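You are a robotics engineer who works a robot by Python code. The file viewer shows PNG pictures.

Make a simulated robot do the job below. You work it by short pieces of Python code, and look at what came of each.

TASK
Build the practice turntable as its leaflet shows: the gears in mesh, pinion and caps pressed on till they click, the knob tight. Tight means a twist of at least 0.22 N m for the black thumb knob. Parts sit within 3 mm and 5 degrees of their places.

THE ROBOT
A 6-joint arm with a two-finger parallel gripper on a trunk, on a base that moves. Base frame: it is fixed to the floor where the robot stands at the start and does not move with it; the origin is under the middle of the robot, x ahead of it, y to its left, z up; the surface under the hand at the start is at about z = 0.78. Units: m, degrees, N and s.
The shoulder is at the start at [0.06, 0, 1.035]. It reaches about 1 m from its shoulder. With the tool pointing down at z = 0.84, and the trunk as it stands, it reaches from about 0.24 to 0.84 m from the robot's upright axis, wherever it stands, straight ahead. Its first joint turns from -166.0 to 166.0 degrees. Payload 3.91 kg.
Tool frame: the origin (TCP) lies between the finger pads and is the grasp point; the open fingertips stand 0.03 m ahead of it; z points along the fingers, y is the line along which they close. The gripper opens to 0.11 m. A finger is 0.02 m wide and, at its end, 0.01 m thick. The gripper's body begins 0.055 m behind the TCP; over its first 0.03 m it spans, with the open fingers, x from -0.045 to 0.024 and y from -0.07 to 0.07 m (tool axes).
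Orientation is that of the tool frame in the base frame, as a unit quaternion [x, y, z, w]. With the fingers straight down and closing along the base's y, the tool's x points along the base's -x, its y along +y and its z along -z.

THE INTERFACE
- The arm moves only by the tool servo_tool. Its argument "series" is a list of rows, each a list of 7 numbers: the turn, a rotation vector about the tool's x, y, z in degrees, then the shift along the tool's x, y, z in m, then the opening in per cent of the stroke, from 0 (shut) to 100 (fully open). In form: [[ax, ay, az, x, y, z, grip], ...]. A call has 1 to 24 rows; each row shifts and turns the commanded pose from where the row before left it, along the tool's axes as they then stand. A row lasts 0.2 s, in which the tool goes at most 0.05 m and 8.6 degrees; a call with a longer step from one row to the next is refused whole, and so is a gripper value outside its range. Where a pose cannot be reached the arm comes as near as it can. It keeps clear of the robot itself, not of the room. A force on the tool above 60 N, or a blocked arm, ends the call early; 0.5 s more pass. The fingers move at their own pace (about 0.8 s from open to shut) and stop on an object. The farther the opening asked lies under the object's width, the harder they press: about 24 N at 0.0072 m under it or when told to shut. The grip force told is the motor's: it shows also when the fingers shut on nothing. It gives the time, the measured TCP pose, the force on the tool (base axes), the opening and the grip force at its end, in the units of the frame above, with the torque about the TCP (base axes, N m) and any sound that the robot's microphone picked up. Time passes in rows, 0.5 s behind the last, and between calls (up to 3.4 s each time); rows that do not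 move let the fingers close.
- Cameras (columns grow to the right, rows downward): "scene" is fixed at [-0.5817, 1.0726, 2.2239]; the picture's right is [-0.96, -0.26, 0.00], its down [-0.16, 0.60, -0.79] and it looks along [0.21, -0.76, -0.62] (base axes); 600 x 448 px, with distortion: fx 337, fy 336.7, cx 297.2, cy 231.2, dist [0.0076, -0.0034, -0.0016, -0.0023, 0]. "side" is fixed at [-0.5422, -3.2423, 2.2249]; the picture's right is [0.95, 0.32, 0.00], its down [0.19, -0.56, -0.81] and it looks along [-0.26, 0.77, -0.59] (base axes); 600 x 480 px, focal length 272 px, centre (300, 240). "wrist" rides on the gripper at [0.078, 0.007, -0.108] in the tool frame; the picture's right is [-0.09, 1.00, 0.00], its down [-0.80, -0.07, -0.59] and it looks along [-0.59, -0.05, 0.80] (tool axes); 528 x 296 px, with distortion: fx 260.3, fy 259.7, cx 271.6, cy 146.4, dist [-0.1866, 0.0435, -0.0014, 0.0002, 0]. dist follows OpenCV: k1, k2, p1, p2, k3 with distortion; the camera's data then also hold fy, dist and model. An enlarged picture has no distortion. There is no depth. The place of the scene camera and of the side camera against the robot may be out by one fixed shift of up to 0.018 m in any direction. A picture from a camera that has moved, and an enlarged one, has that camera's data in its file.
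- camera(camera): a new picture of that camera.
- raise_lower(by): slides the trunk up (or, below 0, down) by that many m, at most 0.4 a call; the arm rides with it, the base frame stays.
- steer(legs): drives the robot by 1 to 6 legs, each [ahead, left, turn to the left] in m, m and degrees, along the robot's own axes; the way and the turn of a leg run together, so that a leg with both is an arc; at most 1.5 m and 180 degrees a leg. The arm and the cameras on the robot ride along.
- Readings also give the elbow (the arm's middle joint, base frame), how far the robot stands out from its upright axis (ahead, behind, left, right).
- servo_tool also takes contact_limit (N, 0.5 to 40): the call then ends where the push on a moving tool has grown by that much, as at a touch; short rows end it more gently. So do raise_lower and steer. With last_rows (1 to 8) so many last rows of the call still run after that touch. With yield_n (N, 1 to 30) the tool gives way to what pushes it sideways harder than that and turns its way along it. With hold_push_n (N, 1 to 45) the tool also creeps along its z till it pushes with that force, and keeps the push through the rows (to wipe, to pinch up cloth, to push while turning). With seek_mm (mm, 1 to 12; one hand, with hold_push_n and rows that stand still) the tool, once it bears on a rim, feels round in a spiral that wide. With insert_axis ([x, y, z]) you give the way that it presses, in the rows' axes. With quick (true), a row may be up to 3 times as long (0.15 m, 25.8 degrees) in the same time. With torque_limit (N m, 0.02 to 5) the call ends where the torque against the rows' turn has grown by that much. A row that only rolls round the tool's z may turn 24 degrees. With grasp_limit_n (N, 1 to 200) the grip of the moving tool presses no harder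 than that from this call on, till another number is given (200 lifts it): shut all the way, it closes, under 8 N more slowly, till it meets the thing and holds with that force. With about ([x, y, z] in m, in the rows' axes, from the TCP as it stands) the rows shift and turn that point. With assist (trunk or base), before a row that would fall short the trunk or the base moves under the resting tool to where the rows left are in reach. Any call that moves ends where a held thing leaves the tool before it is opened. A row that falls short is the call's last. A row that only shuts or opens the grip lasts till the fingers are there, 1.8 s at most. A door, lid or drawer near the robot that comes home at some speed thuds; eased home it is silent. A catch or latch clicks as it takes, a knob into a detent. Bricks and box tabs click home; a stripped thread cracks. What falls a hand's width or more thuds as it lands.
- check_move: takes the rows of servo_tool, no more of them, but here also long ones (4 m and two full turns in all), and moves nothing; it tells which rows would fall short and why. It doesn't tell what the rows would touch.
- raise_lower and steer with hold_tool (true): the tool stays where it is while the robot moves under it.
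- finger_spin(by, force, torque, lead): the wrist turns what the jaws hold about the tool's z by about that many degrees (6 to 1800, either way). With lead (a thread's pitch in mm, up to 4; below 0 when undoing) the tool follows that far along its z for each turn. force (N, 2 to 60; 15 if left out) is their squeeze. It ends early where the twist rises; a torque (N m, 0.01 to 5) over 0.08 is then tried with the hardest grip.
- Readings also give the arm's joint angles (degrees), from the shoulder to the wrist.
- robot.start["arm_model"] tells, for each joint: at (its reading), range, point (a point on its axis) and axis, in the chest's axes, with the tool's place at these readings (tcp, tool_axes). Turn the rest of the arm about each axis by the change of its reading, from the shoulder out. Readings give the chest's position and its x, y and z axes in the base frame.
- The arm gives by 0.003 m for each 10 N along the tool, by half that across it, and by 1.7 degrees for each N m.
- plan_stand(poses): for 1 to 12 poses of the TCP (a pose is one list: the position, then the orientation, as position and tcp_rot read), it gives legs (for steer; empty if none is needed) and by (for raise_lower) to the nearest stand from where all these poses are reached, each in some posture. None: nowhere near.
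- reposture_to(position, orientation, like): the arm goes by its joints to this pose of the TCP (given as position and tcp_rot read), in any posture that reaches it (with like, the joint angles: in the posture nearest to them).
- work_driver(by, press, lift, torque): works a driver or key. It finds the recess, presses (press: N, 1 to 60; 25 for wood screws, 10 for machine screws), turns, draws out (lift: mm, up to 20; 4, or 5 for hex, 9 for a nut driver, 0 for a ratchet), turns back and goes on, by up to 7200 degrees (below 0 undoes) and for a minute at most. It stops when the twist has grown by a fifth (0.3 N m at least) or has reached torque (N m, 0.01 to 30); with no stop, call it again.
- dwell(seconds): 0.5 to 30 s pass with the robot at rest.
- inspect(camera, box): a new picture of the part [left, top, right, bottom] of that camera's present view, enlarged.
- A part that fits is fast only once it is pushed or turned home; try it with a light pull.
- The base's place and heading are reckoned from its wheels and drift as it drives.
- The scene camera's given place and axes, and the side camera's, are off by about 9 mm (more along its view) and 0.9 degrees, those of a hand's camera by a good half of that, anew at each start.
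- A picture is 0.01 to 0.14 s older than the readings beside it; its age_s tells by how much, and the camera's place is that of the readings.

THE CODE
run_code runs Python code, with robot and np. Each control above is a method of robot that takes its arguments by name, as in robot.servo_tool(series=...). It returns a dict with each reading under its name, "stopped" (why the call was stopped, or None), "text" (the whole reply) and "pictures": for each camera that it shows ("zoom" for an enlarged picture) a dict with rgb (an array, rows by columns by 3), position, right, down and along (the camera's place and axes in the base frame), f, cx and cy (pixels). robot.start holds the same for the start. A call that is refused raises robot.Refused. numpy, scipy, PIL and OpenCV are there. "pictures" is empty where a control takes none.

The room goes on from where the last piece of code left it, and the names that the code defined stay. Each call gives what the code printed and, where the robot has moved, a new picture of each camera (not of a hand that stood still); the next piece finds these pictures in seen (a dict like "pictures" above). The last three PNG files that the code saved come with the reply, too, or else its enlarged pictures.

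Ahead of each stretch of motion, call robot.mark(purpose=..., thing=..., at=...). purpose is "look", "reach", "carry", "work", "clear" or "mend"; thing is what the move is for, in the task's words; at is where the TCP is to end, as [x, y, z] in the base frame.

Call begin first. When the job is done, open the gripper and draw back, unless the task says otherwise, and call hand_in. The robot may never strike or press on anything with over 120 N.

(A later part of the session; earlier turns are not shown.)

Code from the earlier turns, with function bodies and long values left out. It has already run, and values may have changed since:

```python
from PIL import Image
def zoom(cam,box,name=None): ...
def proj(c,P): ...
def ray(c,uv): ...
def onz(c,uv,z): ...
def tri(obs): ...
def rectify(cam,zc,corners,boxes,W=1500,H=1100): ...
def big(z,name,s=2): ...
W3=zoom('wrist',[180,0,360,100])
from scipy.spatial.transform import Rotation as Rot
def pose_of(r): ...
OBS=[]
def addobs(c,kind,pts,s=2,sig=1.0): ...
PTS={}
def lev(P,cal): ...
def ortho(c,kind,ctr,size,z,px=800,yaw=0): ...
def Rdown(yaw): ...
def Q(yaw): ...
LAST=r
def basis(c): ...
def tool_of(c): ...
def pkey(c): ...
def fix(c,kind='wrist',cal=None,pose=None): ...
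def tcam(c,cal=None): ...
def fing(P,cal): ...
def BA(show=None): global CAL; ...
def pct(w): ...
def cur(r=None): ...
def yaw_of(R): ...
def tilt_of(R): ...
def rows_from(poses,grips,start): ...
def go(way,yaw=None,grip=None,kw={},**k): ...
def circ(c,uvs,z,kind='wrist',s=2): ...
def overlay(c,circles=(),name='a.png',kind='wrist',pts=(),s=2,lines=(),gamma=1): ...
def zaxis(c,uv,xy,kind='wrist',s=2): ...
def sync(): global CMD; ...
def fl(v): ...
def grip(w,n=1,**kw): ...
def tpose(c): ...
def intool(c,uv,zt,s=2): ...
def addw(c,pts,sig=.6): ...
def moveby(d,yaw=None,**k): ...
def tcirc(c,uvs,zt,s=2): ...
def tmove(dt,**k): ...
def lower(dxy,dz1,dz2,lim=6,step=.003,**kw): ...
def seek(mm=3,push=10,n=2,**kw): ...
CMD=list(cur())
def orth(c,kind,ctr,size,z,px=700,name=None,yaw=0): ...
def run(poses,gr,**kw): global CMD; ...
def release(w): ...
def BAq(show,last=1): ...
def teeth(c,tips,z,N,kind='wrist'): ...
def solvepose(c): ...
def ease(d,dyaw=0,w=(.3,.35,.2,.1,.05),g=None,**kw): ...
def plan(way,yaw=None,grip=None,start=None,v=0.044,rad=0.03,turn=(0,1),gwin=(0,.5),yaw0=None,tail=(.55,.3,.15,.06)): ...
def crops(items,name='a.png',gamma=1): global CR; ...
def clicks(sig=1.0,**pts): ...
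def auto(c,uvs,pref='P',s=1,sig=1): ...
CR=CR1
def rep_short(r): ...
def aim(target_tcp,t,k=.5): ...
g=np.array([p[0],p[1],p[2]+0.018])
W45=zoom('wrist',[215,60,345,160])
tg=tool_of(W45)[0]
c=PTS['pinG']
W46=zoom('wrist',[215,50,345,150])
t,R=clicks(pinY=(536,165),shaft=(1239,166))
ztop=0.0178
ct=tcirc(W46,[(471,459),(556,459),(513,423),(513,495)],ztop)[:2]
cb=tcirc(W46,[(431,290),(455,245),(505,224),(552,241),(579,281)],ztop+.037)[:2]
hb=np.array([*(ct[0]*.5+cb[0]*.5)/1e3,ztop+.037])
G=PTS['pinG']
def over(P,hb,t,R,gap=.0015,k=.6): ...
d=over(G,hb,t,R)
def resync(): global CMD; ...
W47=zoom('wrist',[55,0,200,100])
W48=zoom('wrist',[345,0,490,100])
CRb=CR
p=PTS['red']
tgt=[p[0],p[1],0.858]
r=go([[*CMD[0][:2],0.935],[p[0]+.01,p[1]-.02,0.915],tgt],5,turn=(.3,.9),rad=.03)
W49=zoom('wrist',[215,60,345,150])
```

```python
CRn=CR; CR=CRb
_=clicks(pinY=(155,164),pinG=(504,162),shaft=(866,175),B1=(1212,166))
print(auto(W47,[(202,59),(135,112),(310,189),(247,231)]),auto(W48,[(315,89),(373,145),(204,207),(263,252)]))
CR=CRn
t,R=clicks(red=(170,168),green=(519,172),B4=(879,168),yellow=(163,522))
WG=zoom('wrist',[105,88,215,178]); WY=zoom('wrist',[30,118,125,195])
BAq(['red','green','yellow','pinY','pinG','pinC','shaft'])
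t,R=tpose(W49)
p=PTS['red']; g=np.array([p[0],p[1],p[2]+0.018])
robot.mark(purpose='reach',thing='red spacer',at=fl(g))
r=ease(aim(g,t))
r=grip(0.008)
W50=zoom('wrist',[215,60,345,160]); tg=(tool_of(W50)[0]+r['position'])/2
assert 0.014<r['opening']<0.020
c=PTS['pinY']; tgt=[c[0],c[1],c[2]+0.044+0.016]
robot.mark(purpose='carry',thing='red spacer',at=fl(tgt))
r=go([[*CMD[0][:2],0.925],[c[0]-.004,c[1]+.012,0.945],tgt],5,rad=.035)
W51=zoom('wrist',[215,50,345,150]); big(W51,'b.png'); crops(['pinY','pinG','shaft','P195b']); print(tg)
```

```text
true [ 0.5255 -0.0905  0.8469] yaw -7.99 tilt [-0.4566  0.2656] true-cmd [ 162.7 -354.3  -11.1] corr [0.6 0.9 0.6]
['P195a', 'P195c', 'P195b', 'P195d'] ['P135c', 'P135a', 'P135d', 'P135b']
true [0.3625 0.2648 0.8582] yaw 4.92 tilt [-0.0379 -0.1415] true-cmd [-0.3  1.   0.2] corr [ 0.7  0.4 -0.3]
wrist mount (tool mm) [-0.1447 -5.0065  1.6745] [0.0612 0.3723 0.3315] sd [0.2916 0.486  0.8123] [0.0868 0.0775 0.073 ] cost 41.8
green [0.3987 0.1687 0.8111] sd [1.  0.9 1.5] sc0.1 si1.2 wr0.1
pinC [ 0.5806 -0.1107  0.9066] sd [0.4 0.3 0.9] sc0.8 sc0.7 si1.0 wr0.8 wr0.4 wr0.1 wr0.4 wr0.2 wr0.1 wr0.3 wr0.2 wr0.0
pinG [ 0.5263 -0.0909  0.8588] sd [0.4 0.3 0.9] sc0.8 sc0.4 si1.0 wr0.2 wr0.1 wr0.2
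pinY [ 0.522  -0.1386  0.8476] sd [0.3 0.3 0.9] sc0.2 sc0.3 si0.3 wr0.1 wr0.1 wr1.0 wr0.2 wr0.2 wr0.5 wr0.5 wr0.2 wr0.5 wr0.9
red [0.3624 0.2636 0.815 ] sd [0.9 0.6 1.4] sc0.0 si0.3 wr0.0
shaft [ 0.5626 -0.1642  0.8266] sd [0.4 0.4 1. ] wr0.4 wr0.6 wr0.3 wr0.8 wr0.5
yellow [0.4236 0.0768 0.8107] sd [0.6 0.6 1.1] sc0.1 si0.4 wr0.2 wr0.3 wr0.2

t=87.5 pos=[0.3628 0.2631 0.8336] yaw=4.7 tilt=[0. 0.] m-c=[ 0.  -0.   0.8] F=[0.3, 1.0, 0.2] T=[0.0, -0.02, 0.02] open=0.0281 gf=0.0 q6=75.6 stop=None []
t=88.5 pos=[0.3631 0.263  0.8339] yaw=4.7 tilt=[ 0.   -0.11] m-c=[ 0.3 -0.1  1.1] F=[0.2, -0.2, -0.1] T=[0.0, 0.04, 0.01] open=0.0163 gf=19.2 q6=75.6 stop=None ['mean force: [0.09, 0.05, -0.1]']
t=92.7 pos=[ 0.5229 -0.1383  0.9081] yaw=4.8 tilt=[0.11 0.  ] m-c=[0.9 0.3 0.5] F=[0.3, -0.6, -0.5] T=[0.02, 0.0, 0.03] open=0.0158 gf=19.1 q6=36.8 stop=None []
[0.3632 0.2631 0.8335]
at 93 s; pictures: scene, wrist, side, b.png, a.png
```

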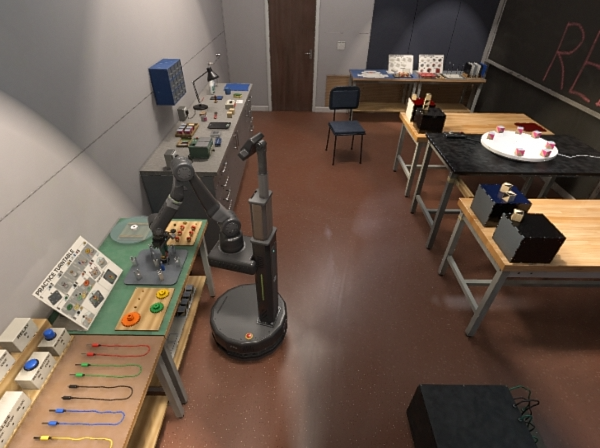

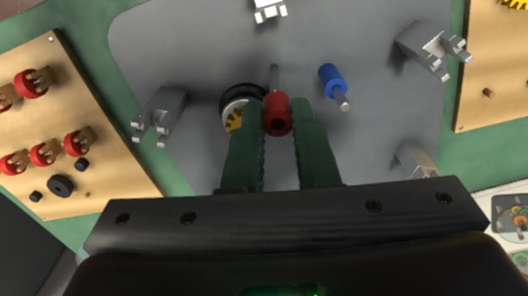

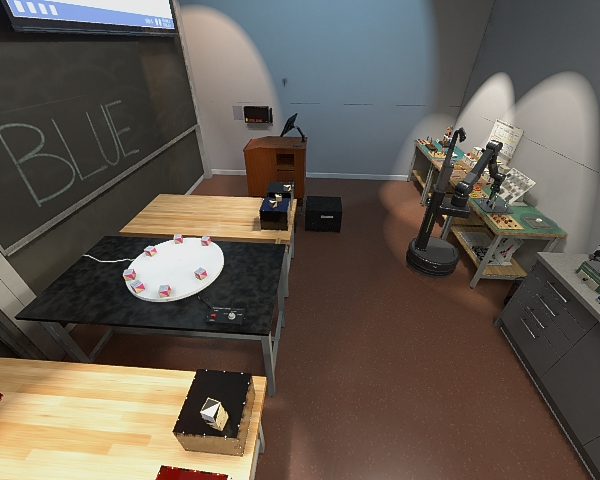

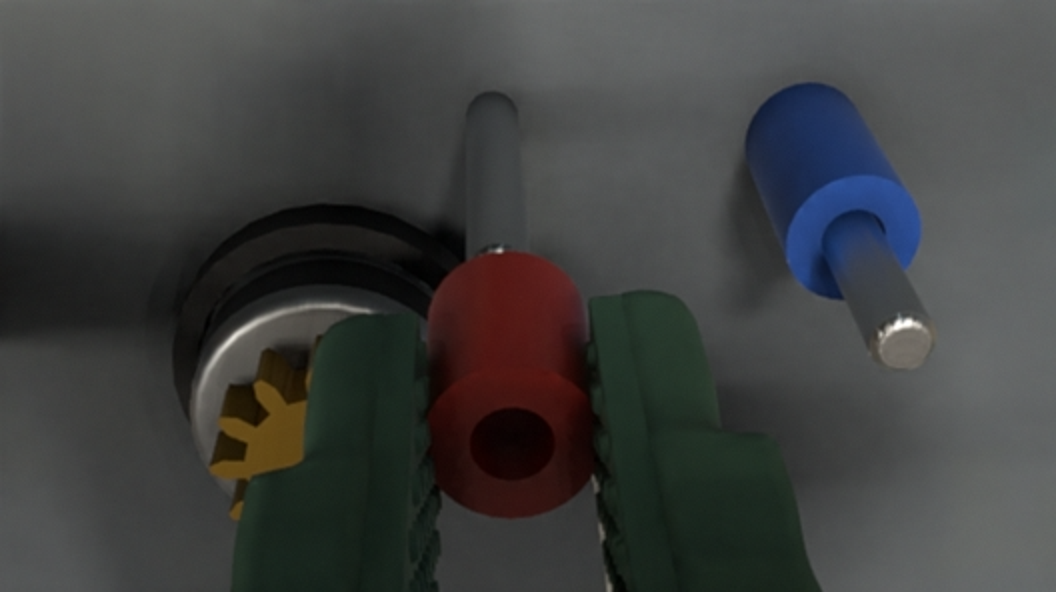

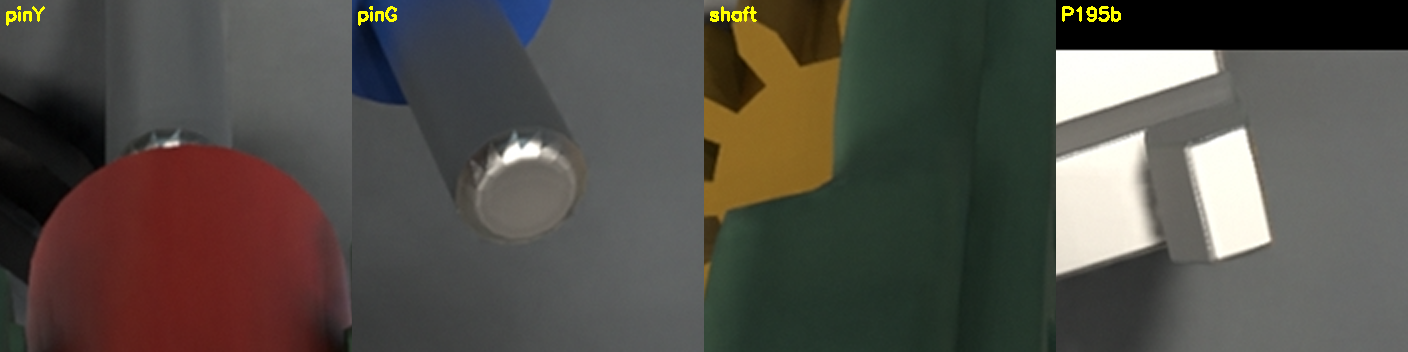

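```python
t,R=clicks(pinG=(525,196),P195b=(1228,193))
ztop=0.0185
ct=tcirc(W51,[(470,444),(555,444),(512,407),(512,480)],ztop)[:2]; cb=tcirc(W51,[(429,315),(452,272),(505,251),(556,267),(583,305)],ztop+.026)[:2]; print(ct,cb)
hb=np.array([*(ct[0]*.5+cb[0]*.5)/1e3,ztop+.026])
Y=PTS['pinY']; print('need',(Y-(t+R@hb))*1e3)
d=over(Y,hb,t,R); print(d*1e3)
robot.mark(purpose='carry',thing='red spacer',at=[float(Y[0]),float(Y[1]),0.838])
r=ease(d,w=(.35,.35,.2,.1))
r=seek(2.5,10); resync()
big(zoom('scene',[125,235,185,280]),'a.png',1)
Image.fromarray(np.concatenate([ortho(WY,'wrist',PTS['yellow'],.085,.7995,600),ortho(W3,'wrist',PTS['yellow'],.085,.7995,600)],1)).save('b.png')
```

```text
true [ 0.5208 -0.1381  0.9081] yaw 4.88 tilt [-0.0328  0.0759] true-cmd [-1.3  0.5  0.5] corr [-0.6  0.4 -1.1]
(array([0.37, 0.01]), np.float64(4.2)) (array([0.27, 0.05]), np.float64(8.82))
need [  1.6009  -0.5574 -16.0086]
[  1.0993  -0.3591 -14.5086]
t=93.8 pos=[ 0.5234 -0.141   0.8933] yaw=4.8 tilt=[0.11 0.  ] m-c=[ 0.3 -2.   0.2] F=[-1.0, -0.7, -0.1] T=[-0.01, 0.02, 0.0] open=0.0158 gf=19.5 q6=36.5 stop=None []
t=105.2 pos=[ 0.5215 -0.14    0.8389] yaw=4.8 tilt=[0.79 0.38] m-c=[0.  0.  0.1] F=[0.5, 1.2, 0.5] T=[-0.02, 0.0, -0.05] open=0.0158 gf=19.1 q6=37.0 stop=stopped in row 2: it sank and bears again, or is held from two sides; the commanded pose is now the measured one ['mean force: [-1.22, 0.73, 4.0]', 'the tool went since the first touch: [-0.001, -0.0002, 0.0006]']
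at 105 s; pictures: scene, wrist, side, a.png, b.png
```

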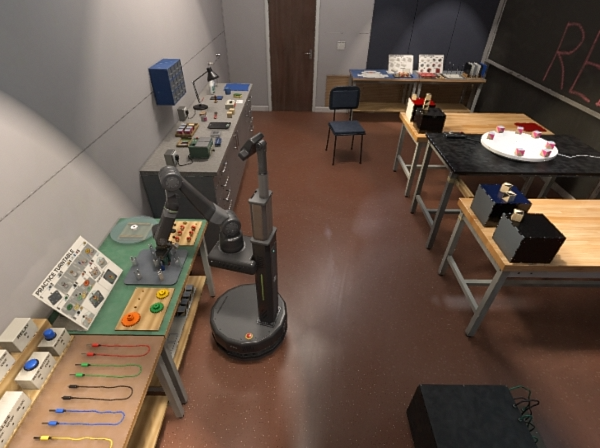

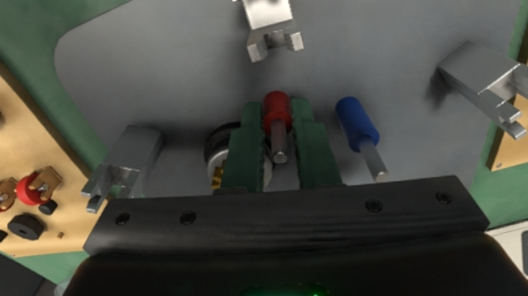

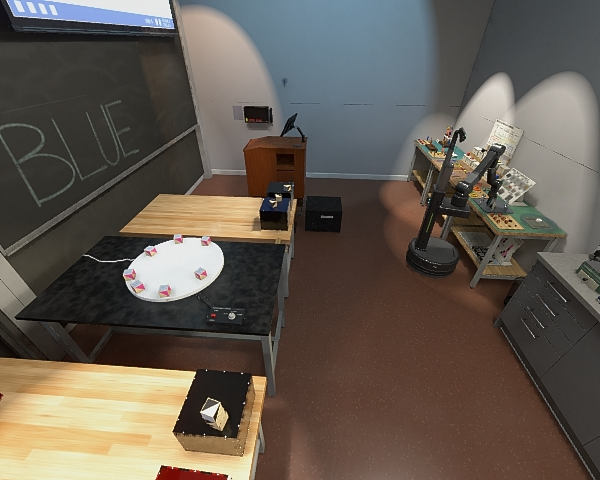

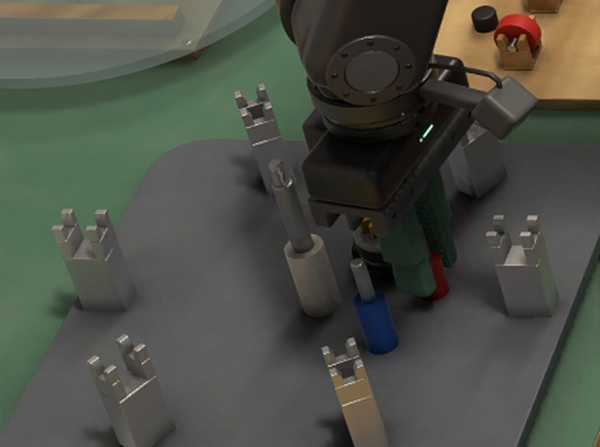

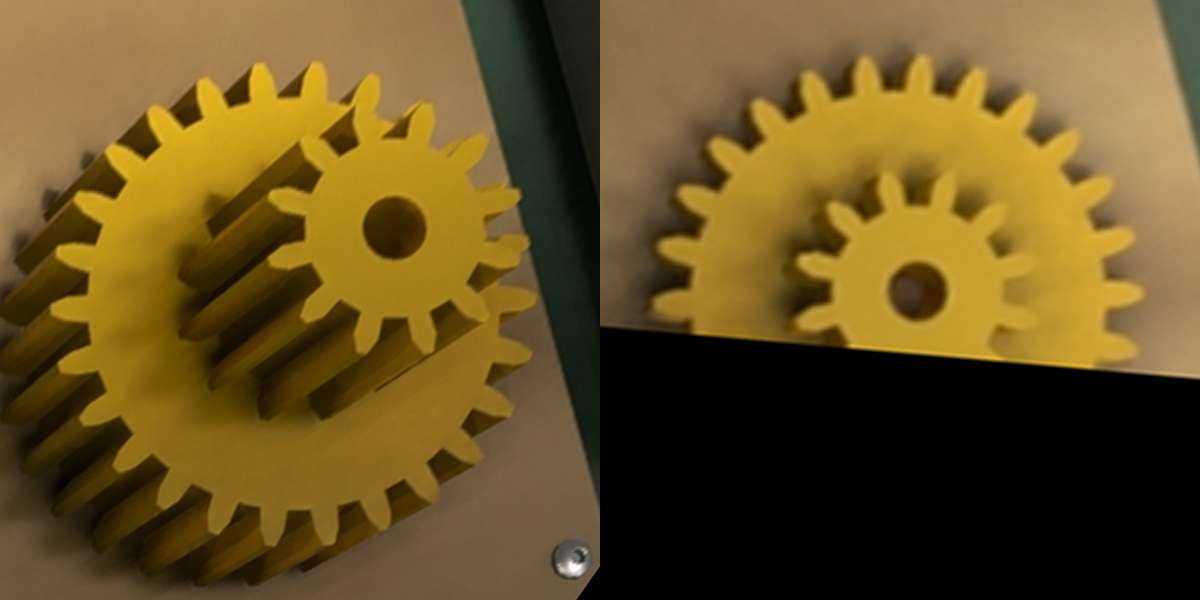

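```python
robot.mark(purpose='clear',thing='red spacer',at=[0.522,-0.139,0.92])
r=grip(0.026)
p=PTS['yellow']; tgt=[p[0],p[1],0.853]
robot.mark(purpose='reach',thing='yellow gear',at=fl(tgt))
r=go([[*CMD[0][:2],0.93],[p[0]+.005,p[1]-.01,0.92],tgt],0.5,0.046,turn=(.3,.9),gwin=(.3,1),rad=.03)
W52=zoom('wrist',[195,45,365,160]); big(W52,'b.png')
S6=zoom('scene',[135,245,185,285]); big(S6,'c.png')
crops(['yellow','B2','green','B1'])
```

```text
t=106.2 pos=[ 0.521  -0.14    0.8388] yaw=4.8 tilt=[0.79 0.38] m-c=[-0.6 -0.5 -0.2] F=[0.9, -1.2, 0.0] T=[0.01, 0.0, -0.01] open=0.026 gf=0.0 q6=37.1 stop=None ['mean force: [1.23, -0.02, 0.43]']
t=109.4 pos=[0.425  0.0778 0.8526] yaw=0.6 tilt=[0. 0.] m-c=[ 1.4  1.  -0.4] F=[0.2, 0.6, 0.0] T=[-0.01, 0.01, -0.02] open=0.0462 gf=0.1 q6=68.7 stop=None []
at 109 s; pictures: scene, wrist, side, b.png, c.png, a.png
```

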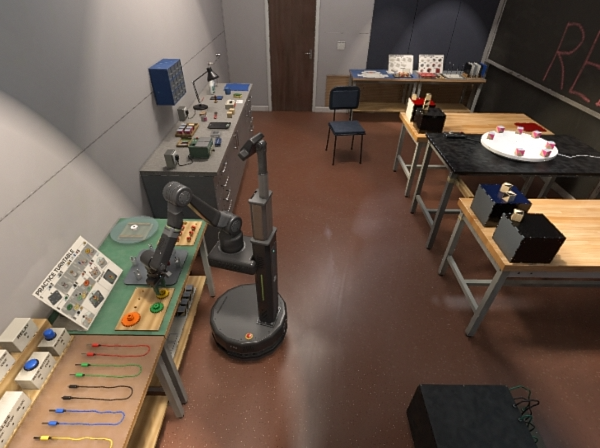

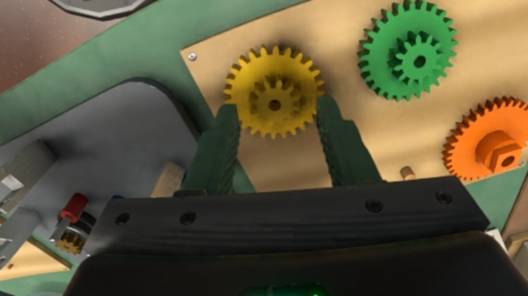

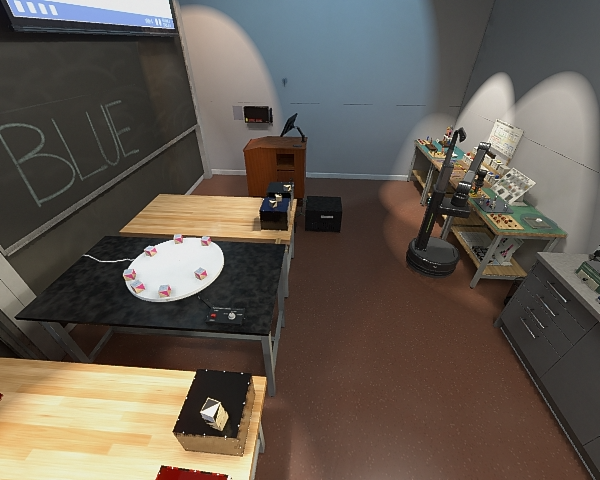

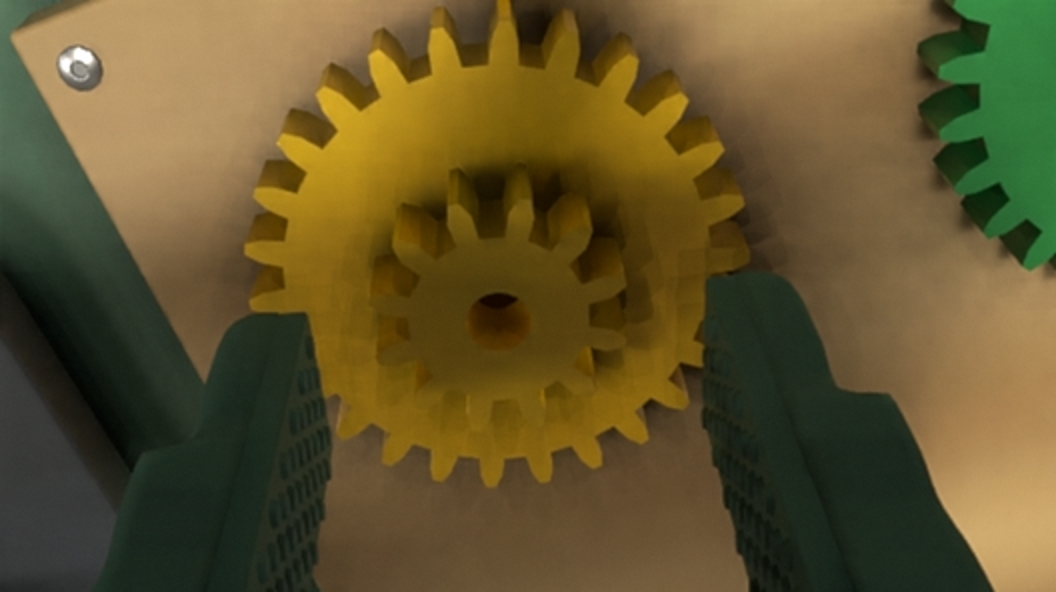

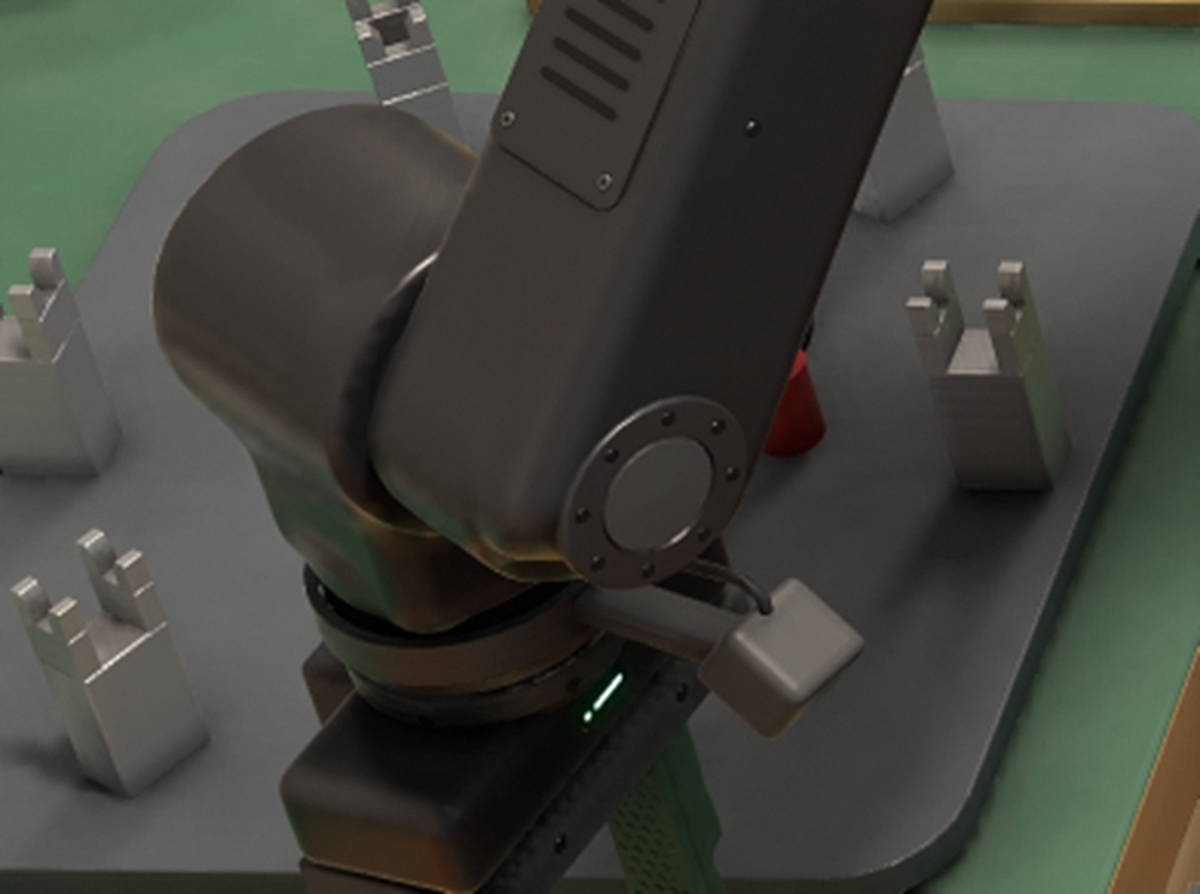

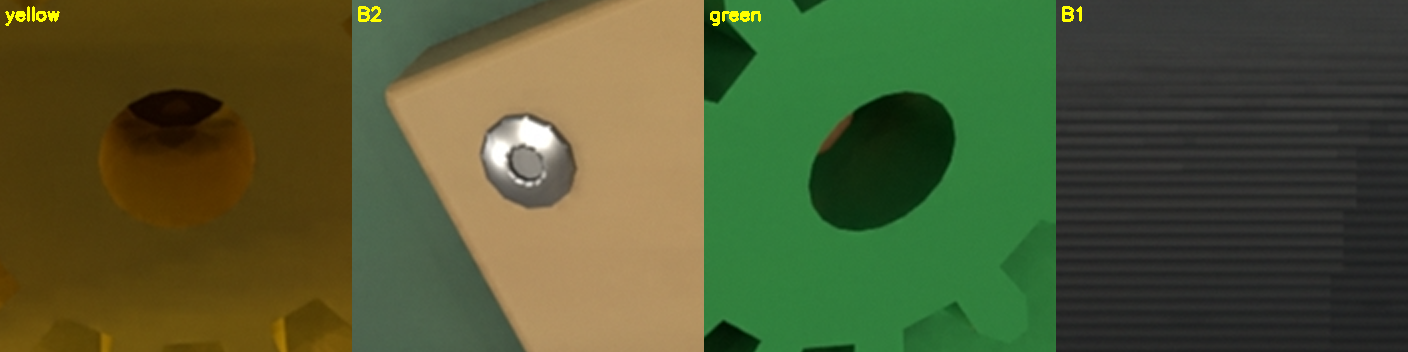

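```python
t,R=clicks(yellow=(177,159),B2=(528,162),green=(882,161))
W53=zoom('wrist',[40,200,128,265]); WG2=zoom('wrist',[345,0,465,105])
BAq(['yellow','green']); t,R=tpose(W52)
ytips=[(503,17),(564,27),(627,53),(684,94),(724,145),(744,200),(280,137),(255,193),(246,250),(251,303),(342,437),(388,464),(438,480),(490,487),(543,482),(596,466),(644,441),(684,406),(322,88),(374,51),(436,26)]
for z in(.798,.799,.80): print(z,teeth(W52,ytips,z,26))
print('pinion',teeth(W46,[(70,368),(122,369),(175,397),(207,439),(212,483),(188,519),(145,540),(96,541),(47,518),(11,480),(3,434),(26,394)],0.8268,12))
def gearlines(ctr,z,N,ph,m=.0025):
    L=[]
    for k in range(N):
        a=np.radians(ph+360*k/N); u=np.array([np.cos(a),np.sin(a),0]); c=np.array([ctr[0],ctr[1],z])
        L.append(np.array([c+u*m*(N/2-1),c+u*m*(N/2+1)]))
    return L
ph=teeth(W46,[(70,368),(122,369),(175,397),(207,439),(212,483),(188,519),(145,540),(96,541),(47,518),(11,480),(3,434),(26,394)],0.8268,12)[2]
overlay(W53,name='a.png',lines=gearlines(PTS['shaft'],.8268,12,ph),gamma=.7)
overlay(W52,name='b.png',lines=gearlines(PTS['yellow'],PTS['yellow'][2],12,15.5),gamma=.7)
Image.fromarray(np.concatenate([ortho(WG2,'wrist',PTS['green'],.085,.7995,600),ortho(WG2,'wrist',PTS['green'],.085,PTS['green'][2],600)],1)).save('c.png')
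```

```text
true [0.423  0.0781 0.8538] yaw 0.64 tilt [0.1422 0.0459] true-cmd [-0.6  1.3  0.8] corr [ 0.8 -0.1  0.5]
wrist mount (tool mm) [-0.1618 -5.0023  1.6438] [0.0737 0.3787 0.3165] sd [0.2884 0.4855 0.7993] [0.0863 0.0768 0.0712] cost 43.8
green [0.3985 0.1687 0.811 ] sd [0.6 0.5 1. ] sc0.3 si1.2 wr0.1 wr0.0
yellow [0.4235 0.0768 0.8106] sd [0.5 0.4 1.1] sc0.3 si0.4 wr0.2 wr0.3 wr0.2 wr0.1

0.798 (array([0.4236, 0.077 ]), np.float64(0.0348036100976428), np.float64(8.303614245948335), np.float64(0.9581857227081707))
0.799 (array([0.4231, 0.077 ]), np.float64(0.034588808520372265), np.float64(8.303614245948278), np.float64(0.9581857227081795))
0.8 (array([0.4226, 0.077 ]), np.float64(0.03437400694310299), np.float64(8.303614245948268), np.float64(0.9581857227082053))
pinion (array([ 0.5629, -0.1644]), np.float64(0.017083928706344422), np.float64(0.37769609371644663), np.float64(0.985918110089743))
at 109 s; pictures: a.png, b.png, c.png
```

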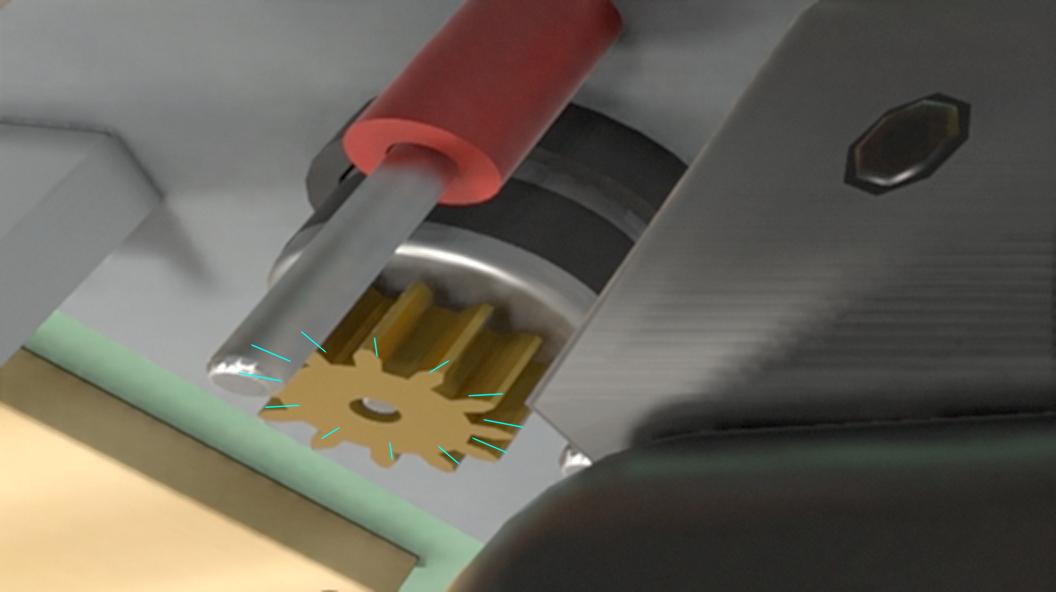

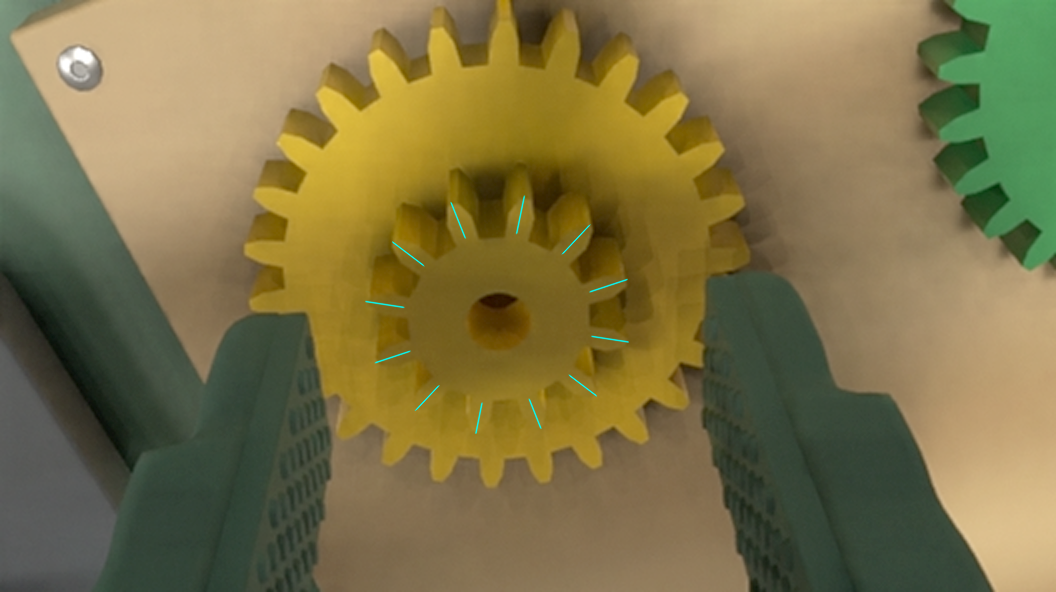

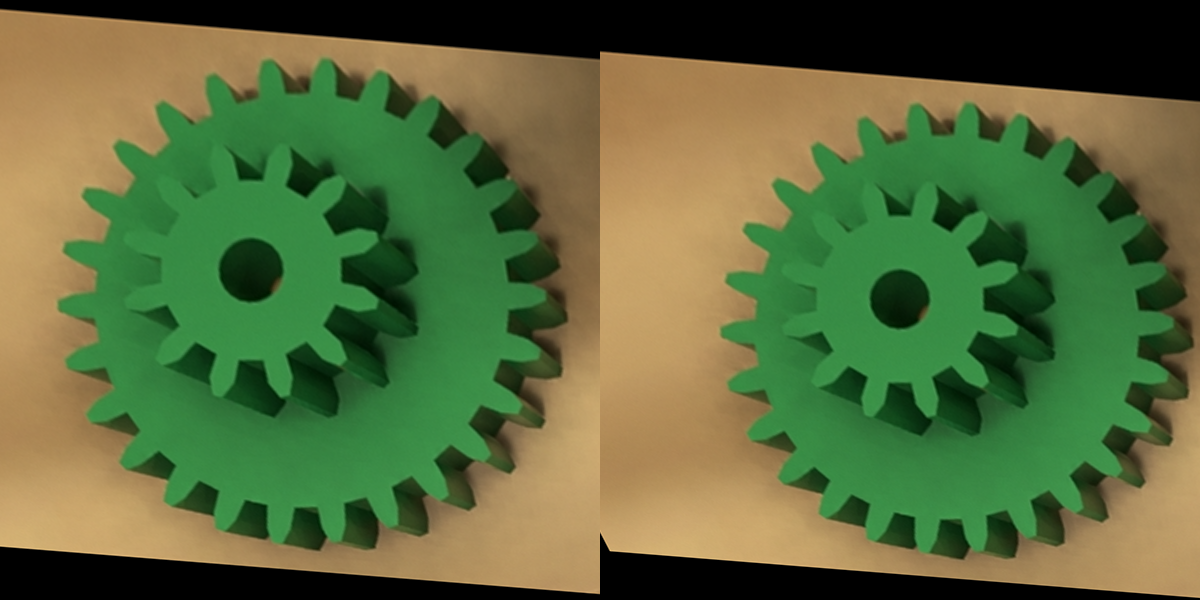

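```python
def mesh_phase(cA,NA,phA,cB,NB):
    al=np.degrees(np.arctan2(cB[1]-cA[1],cB[0]-cA[0])); pa=360/NA; pb=360/NB
    dA=(phA-al+pa/2)%pa-pa/2
    return (al+180-dA*NA/NB+pb/2)%pb
Y=PTS['pinY']; need=mesh_phase(PTS['shaft'],12,0.38,Y,26); print(need)
p=PTS['yellow']; g=np.array([p[0],p[1],0.8308])
robot.mark(purpose='reach',thing='yellow gear',at=fl(g))
r=ease(aim(g,t))
r=grip(0.024)
W54=zoom('wrist',[195,45,365,160]); tg=(tool_of(W54)[0]+r['position'])/2; print(tg)
assert 0.029<r['opening']<0.036
tgt=[Y[0],Y[1],Y[2]+0.043+0.014]
robot.mark(purpose='carry',thing='yellow gear',at=fl(tgt))
r=go([[*CMD[0][:2],0.935],[Y[0]-.002,Y[1]+.006,0.94],tgt],7,rad=.035,turn=(.3,.8))
W55=zoom('wrist',[195,45,365,160]); big(W55,'b.png'); crops(['pinG','P195b','P195d','P255c'])
```

```text
1.1957269832116708
t=110.6 pos=[0.4222 0.0778 0.8306] yaw=0.6 tilt=[0. 0.] m-c=[-1.7  1.6  0.2] F=[-0.8, 0.5, 1.0] T=[-0.06, 0.02, -0.03] open=0.0462 gf=0.1 q6=68.8 stop=None []
t=111.7 pos=[0.4241 0.0765 0.8308] yaw=0.6 tilt=[0.11 0.23] m-c=[0.2 0.3 0.4] F=[-1.9, -0.9, -0.5] T=[-0.07, 0.03, -0.03] open=0.0324 gf=19.8 q6=68.5 stop=stopped in row 1: the force on the tool passed its limit at 77 N (the readings are from after the stop); the commanded pose is now the measured one ['mean force: [-0.73, -0.26, 4.39]']
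[0.4233 0.0772 0.8307]
t=114.6 pos=[ 0.5212 -0.1401  0.9032] yaw=6.9 tilt=[-0.11 -0.01] m-c=[-0.8 -1.5 -1.4] F=[0.1, -0.4, -0.1] T=[0.01, -0.02, 0.02] open=0.0243 gf=0.1 q6=34.7 stop=None []
at 115 s; hardest force stop 77 N; pictures: scene, wrist, side, b.png, a.png
```

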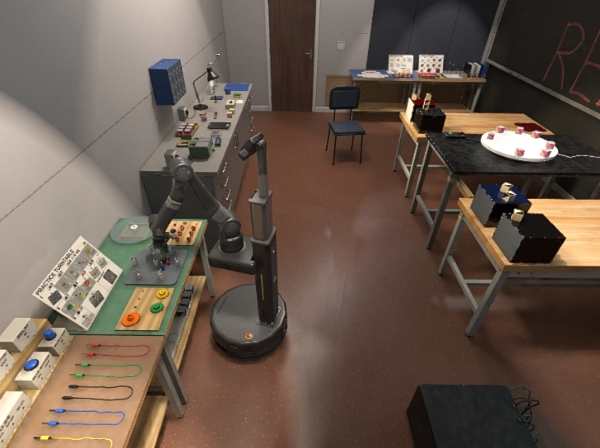

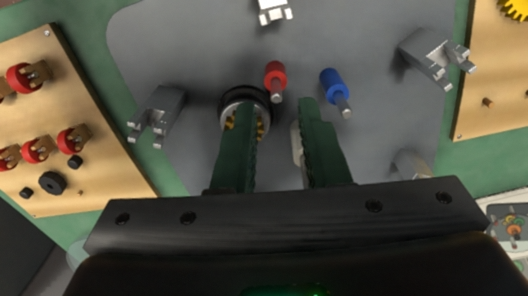

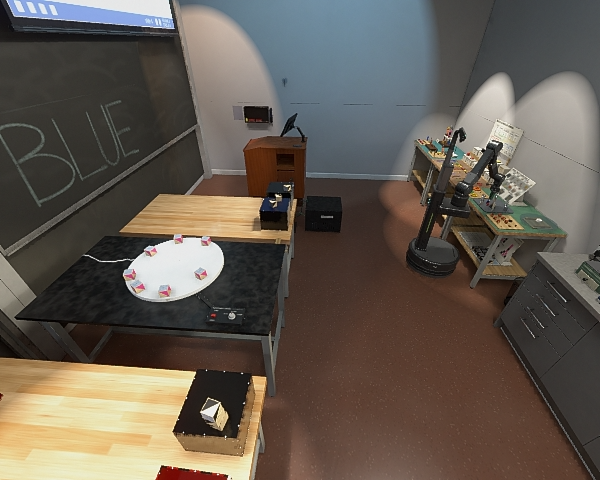

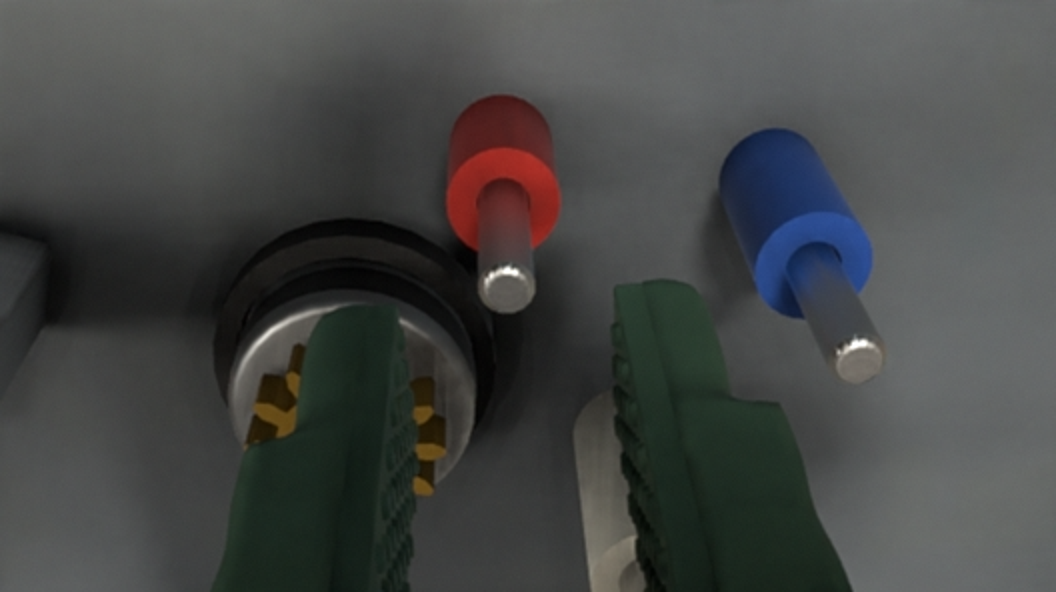

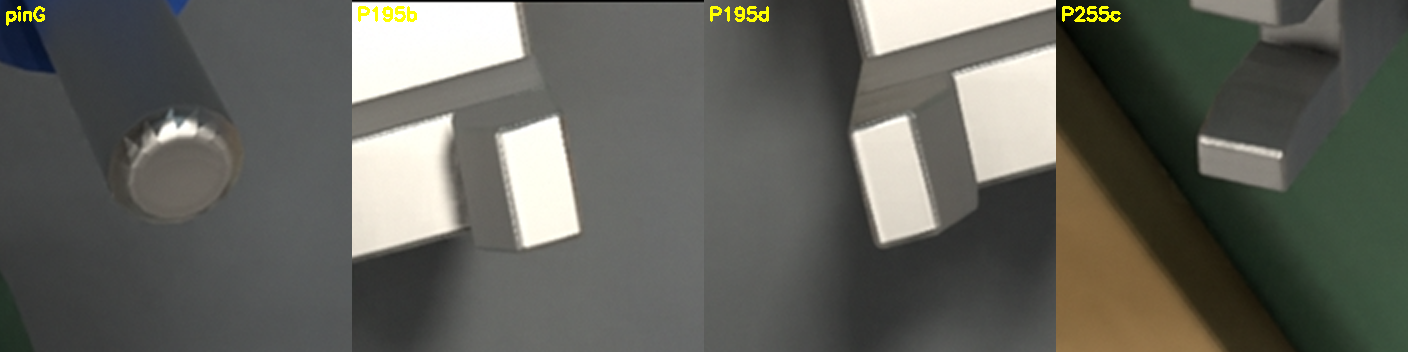

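```python
big(W54,'a.png'); big(zoom('scene',[140,280,180,310]),'b.png'); big(zoom('wrist',[450,0,528,50]),'c.png',1)
print(LAST['text'])
```

```text
time_s: 114.6
position: [0.5212, -0.1401, 0.9032]
tcp_rot: [-0.06, 0.998, 0.0, -0.001]
force: [0.1, -0.4, -0.1]
wrist_torque: [0.01, -0.02, 0.02]
opening: 0.0243
grip_force: 0.1
joint angles: [-41.4, 33.3, 0.0, 108.3, 0.0, 38.5, 34.7]
elbow: [0.3362, -0.2098, 1.419]
joints allow a turn about the tool's z of: [130.0, -200.0]
trunk travel left (down, up): [-0.45, 0.09]
robot x, y, heading: [0.1328, -0.3414, -0.1]
stands out: [0.438, 0.28, 0.311, 0.28]
chest position: [0.1349, -0.3408, 1.0363]
chest axes: [[1.0, 0.0019, -0.0006], [-0.0019, 1.0, -0.0009], [0.0006, 0.0009, 1.0]]
stops so far: 1, the hardest at 77 N
at 115 s; pictures: a.png, b.png, c.png
```

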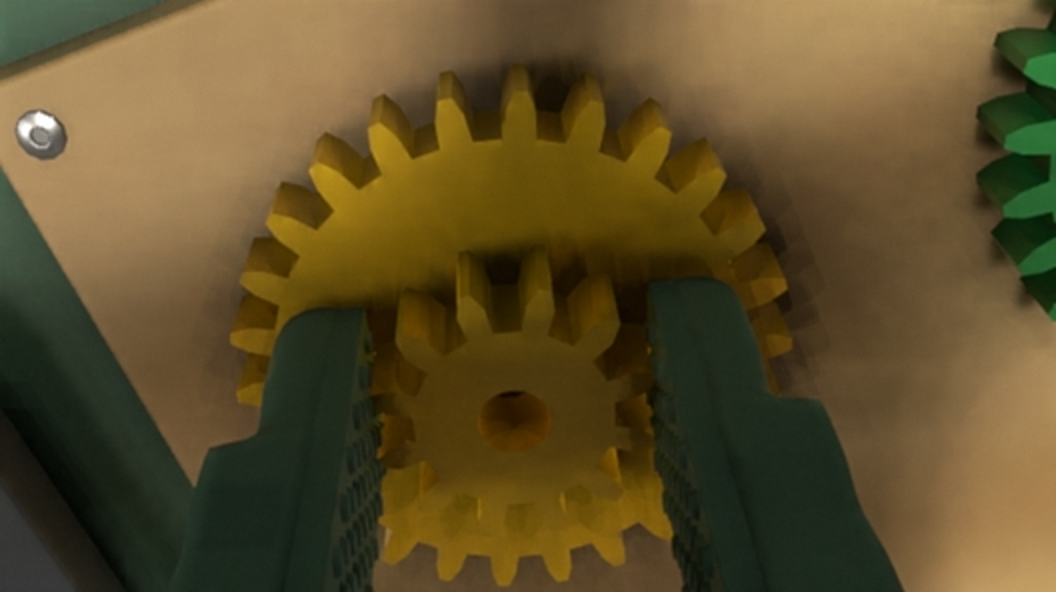

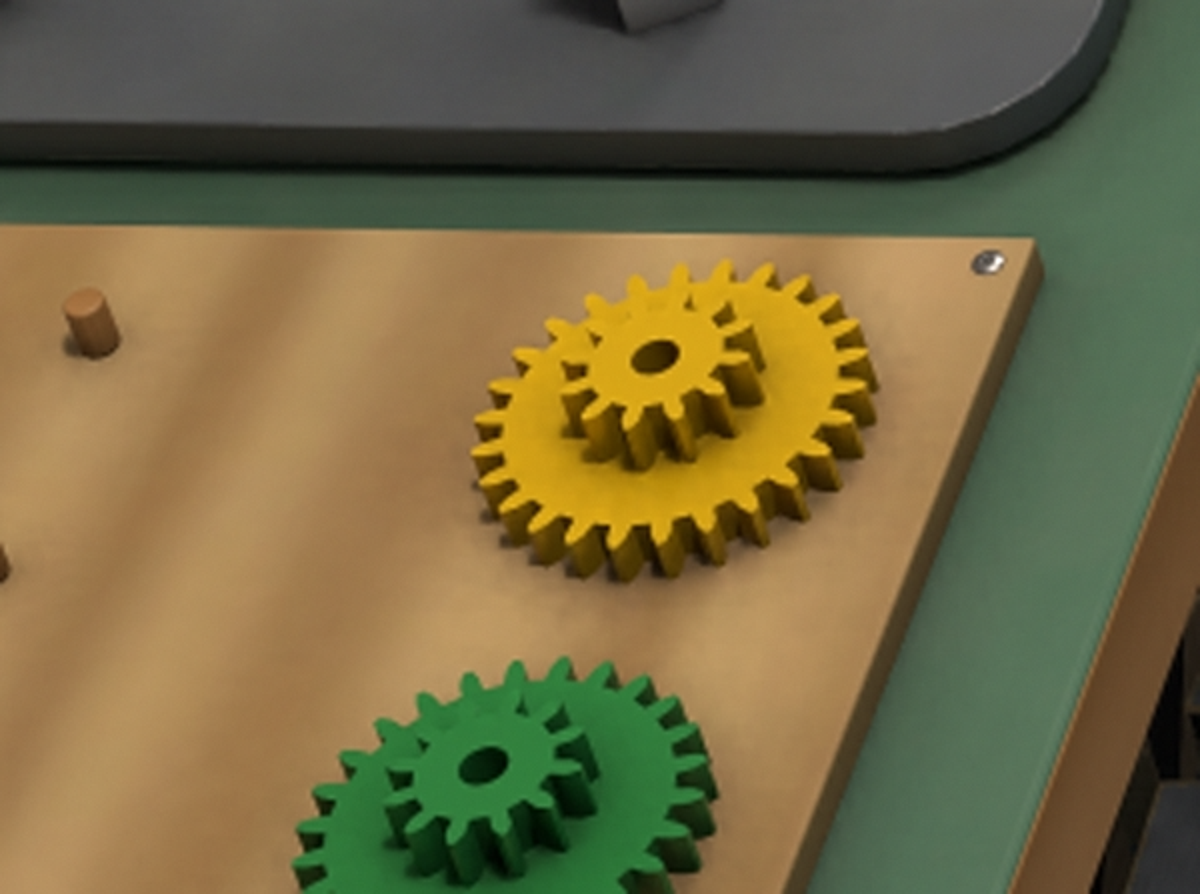

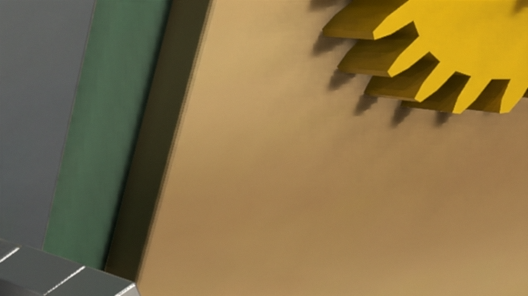

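```python
CRm=CR
_=clicks(pinG=(178,177),P195b=(540,182),P195d=(896,181),P255c=(1241,167)); addw(W55,dict(pinY=(507,291)))
t,R=solvepose(W55); print(t, [(o[2],np.round(proj(fix(o[0]),PTS[o[2]])[0]-o[3],1)) for o in OBS[-5:]])
p=PTS['yellow']; tgt=[p[0],p[1],0.8335]
robot.mark(purpose='mend',thing='yellow gear',at=fl(tgt))
r=go([[CMD[0][0]-.003,CMD[0][1]+.005,0.925],[p[0],p[1],0.92],[p[0],p[1],0.845]],0.3,0.043,turn=(.1,.7),rad=.03)
W56=zoom('wrist',[195,45,365,160]); big(W56,'b.png',1); crops(['yellow','B2','green'],gamma=.7)
```

```text
true [ 0.5199 -0.1387  0.9034] yaw 7.05 tilt [-0.0598 -0.0958] true-cmd [-2.1 -0.1 -1.2] corr [-0.3 -0.4  0.8]
[ 0.5199 -0.1387  0.9034] [('pinG', array([0.3, 0.5])), ('P195b', array([0. , 0.3])), ('P195d', array([-0.7, -0.9])), ('P255c', array([0.8, 0.9])), ('pinY', array([-0.3, -0.5]))]
t=117.3 pos=[0.4208 0.0779 0.8452] yaw=0.5 tilt=[ 0.12 -0.34] m-c=[-2.7  1.1  0.2] F=[0.5, 0.2, -0.4] T=[0.02, -0.02, 0.02] open=0.0432 gf=0.0 q6=69.0 stop=None []
at 117 s; pictures: scene, wrist, side, b.png, a.png
```

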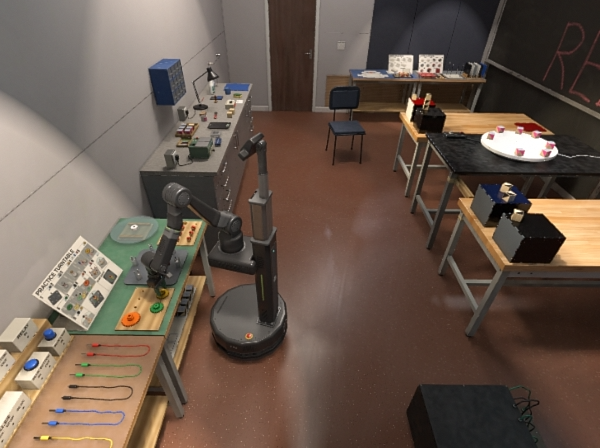

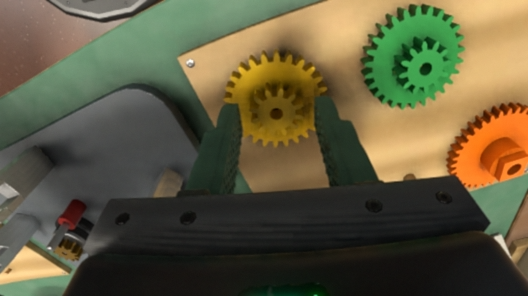

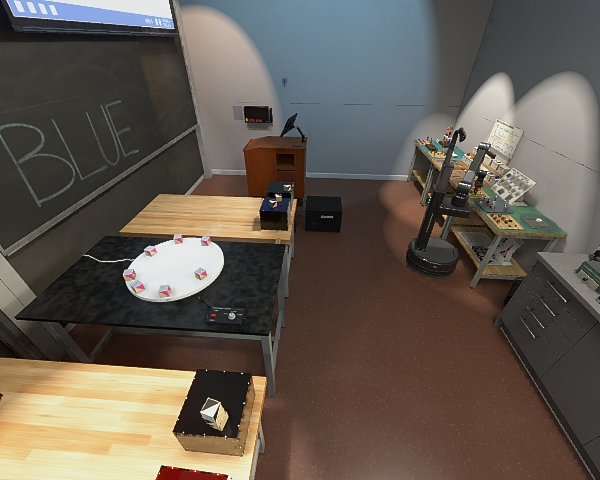

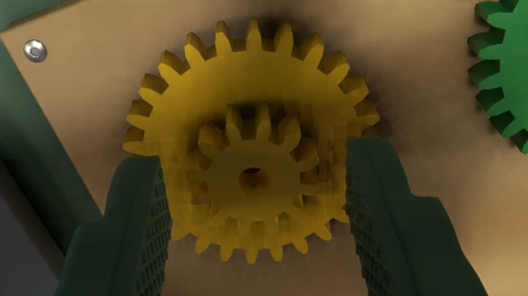

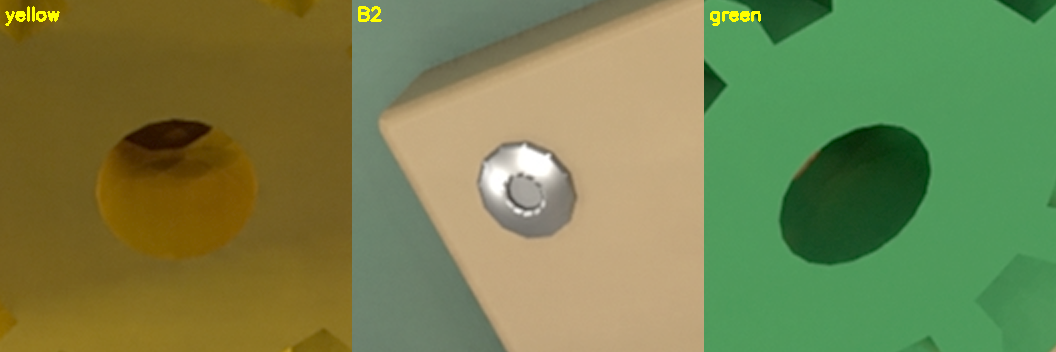

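```python
t,R=clicks(B2=(526,191),green=(855,195))
z,ox,oy,tx,ty=CR['yellow']; py=onz(fix(z),[(ox+177/2,oy+189/2)],PTS['yellow'][2])[0]; print('gear',py,PTS['yellow'])
g=np.array([py[0],py[1],0.8305])
d=aim(g,t,.4); print(d)
r=ease(d)
W57=zoom('wrist',[195,45,365,160]); big(W57,'b.png'); crops(['B2','green'])
```

```text
true [0.4212 0.0781 0.8457] yaw 0.58 tilt [-0.0274 -0.1538] true-cmd [-2.3  1.3  0.7] corr [-1.1  0.8  0.7]
gear [0.4236 0.0775 0.8106] [0.4235 0.0768 0.8106]
[ 0.001   0.0002 -0.0148]
t=118.5 pos=[0.4243 0.078  0.83  ] yaw=0.5 tilt=[ 0.12 -0.34] m-c=[-0.2  1.  -0.2] F=[1.3, -1.0, 2.2] T=[0.0, -0.02, -0.01] open=0.043 gf=0.0 q6=68.9 stop=None []
at 119 s; pictures: scene, wrist, side, b.png, a.png
```

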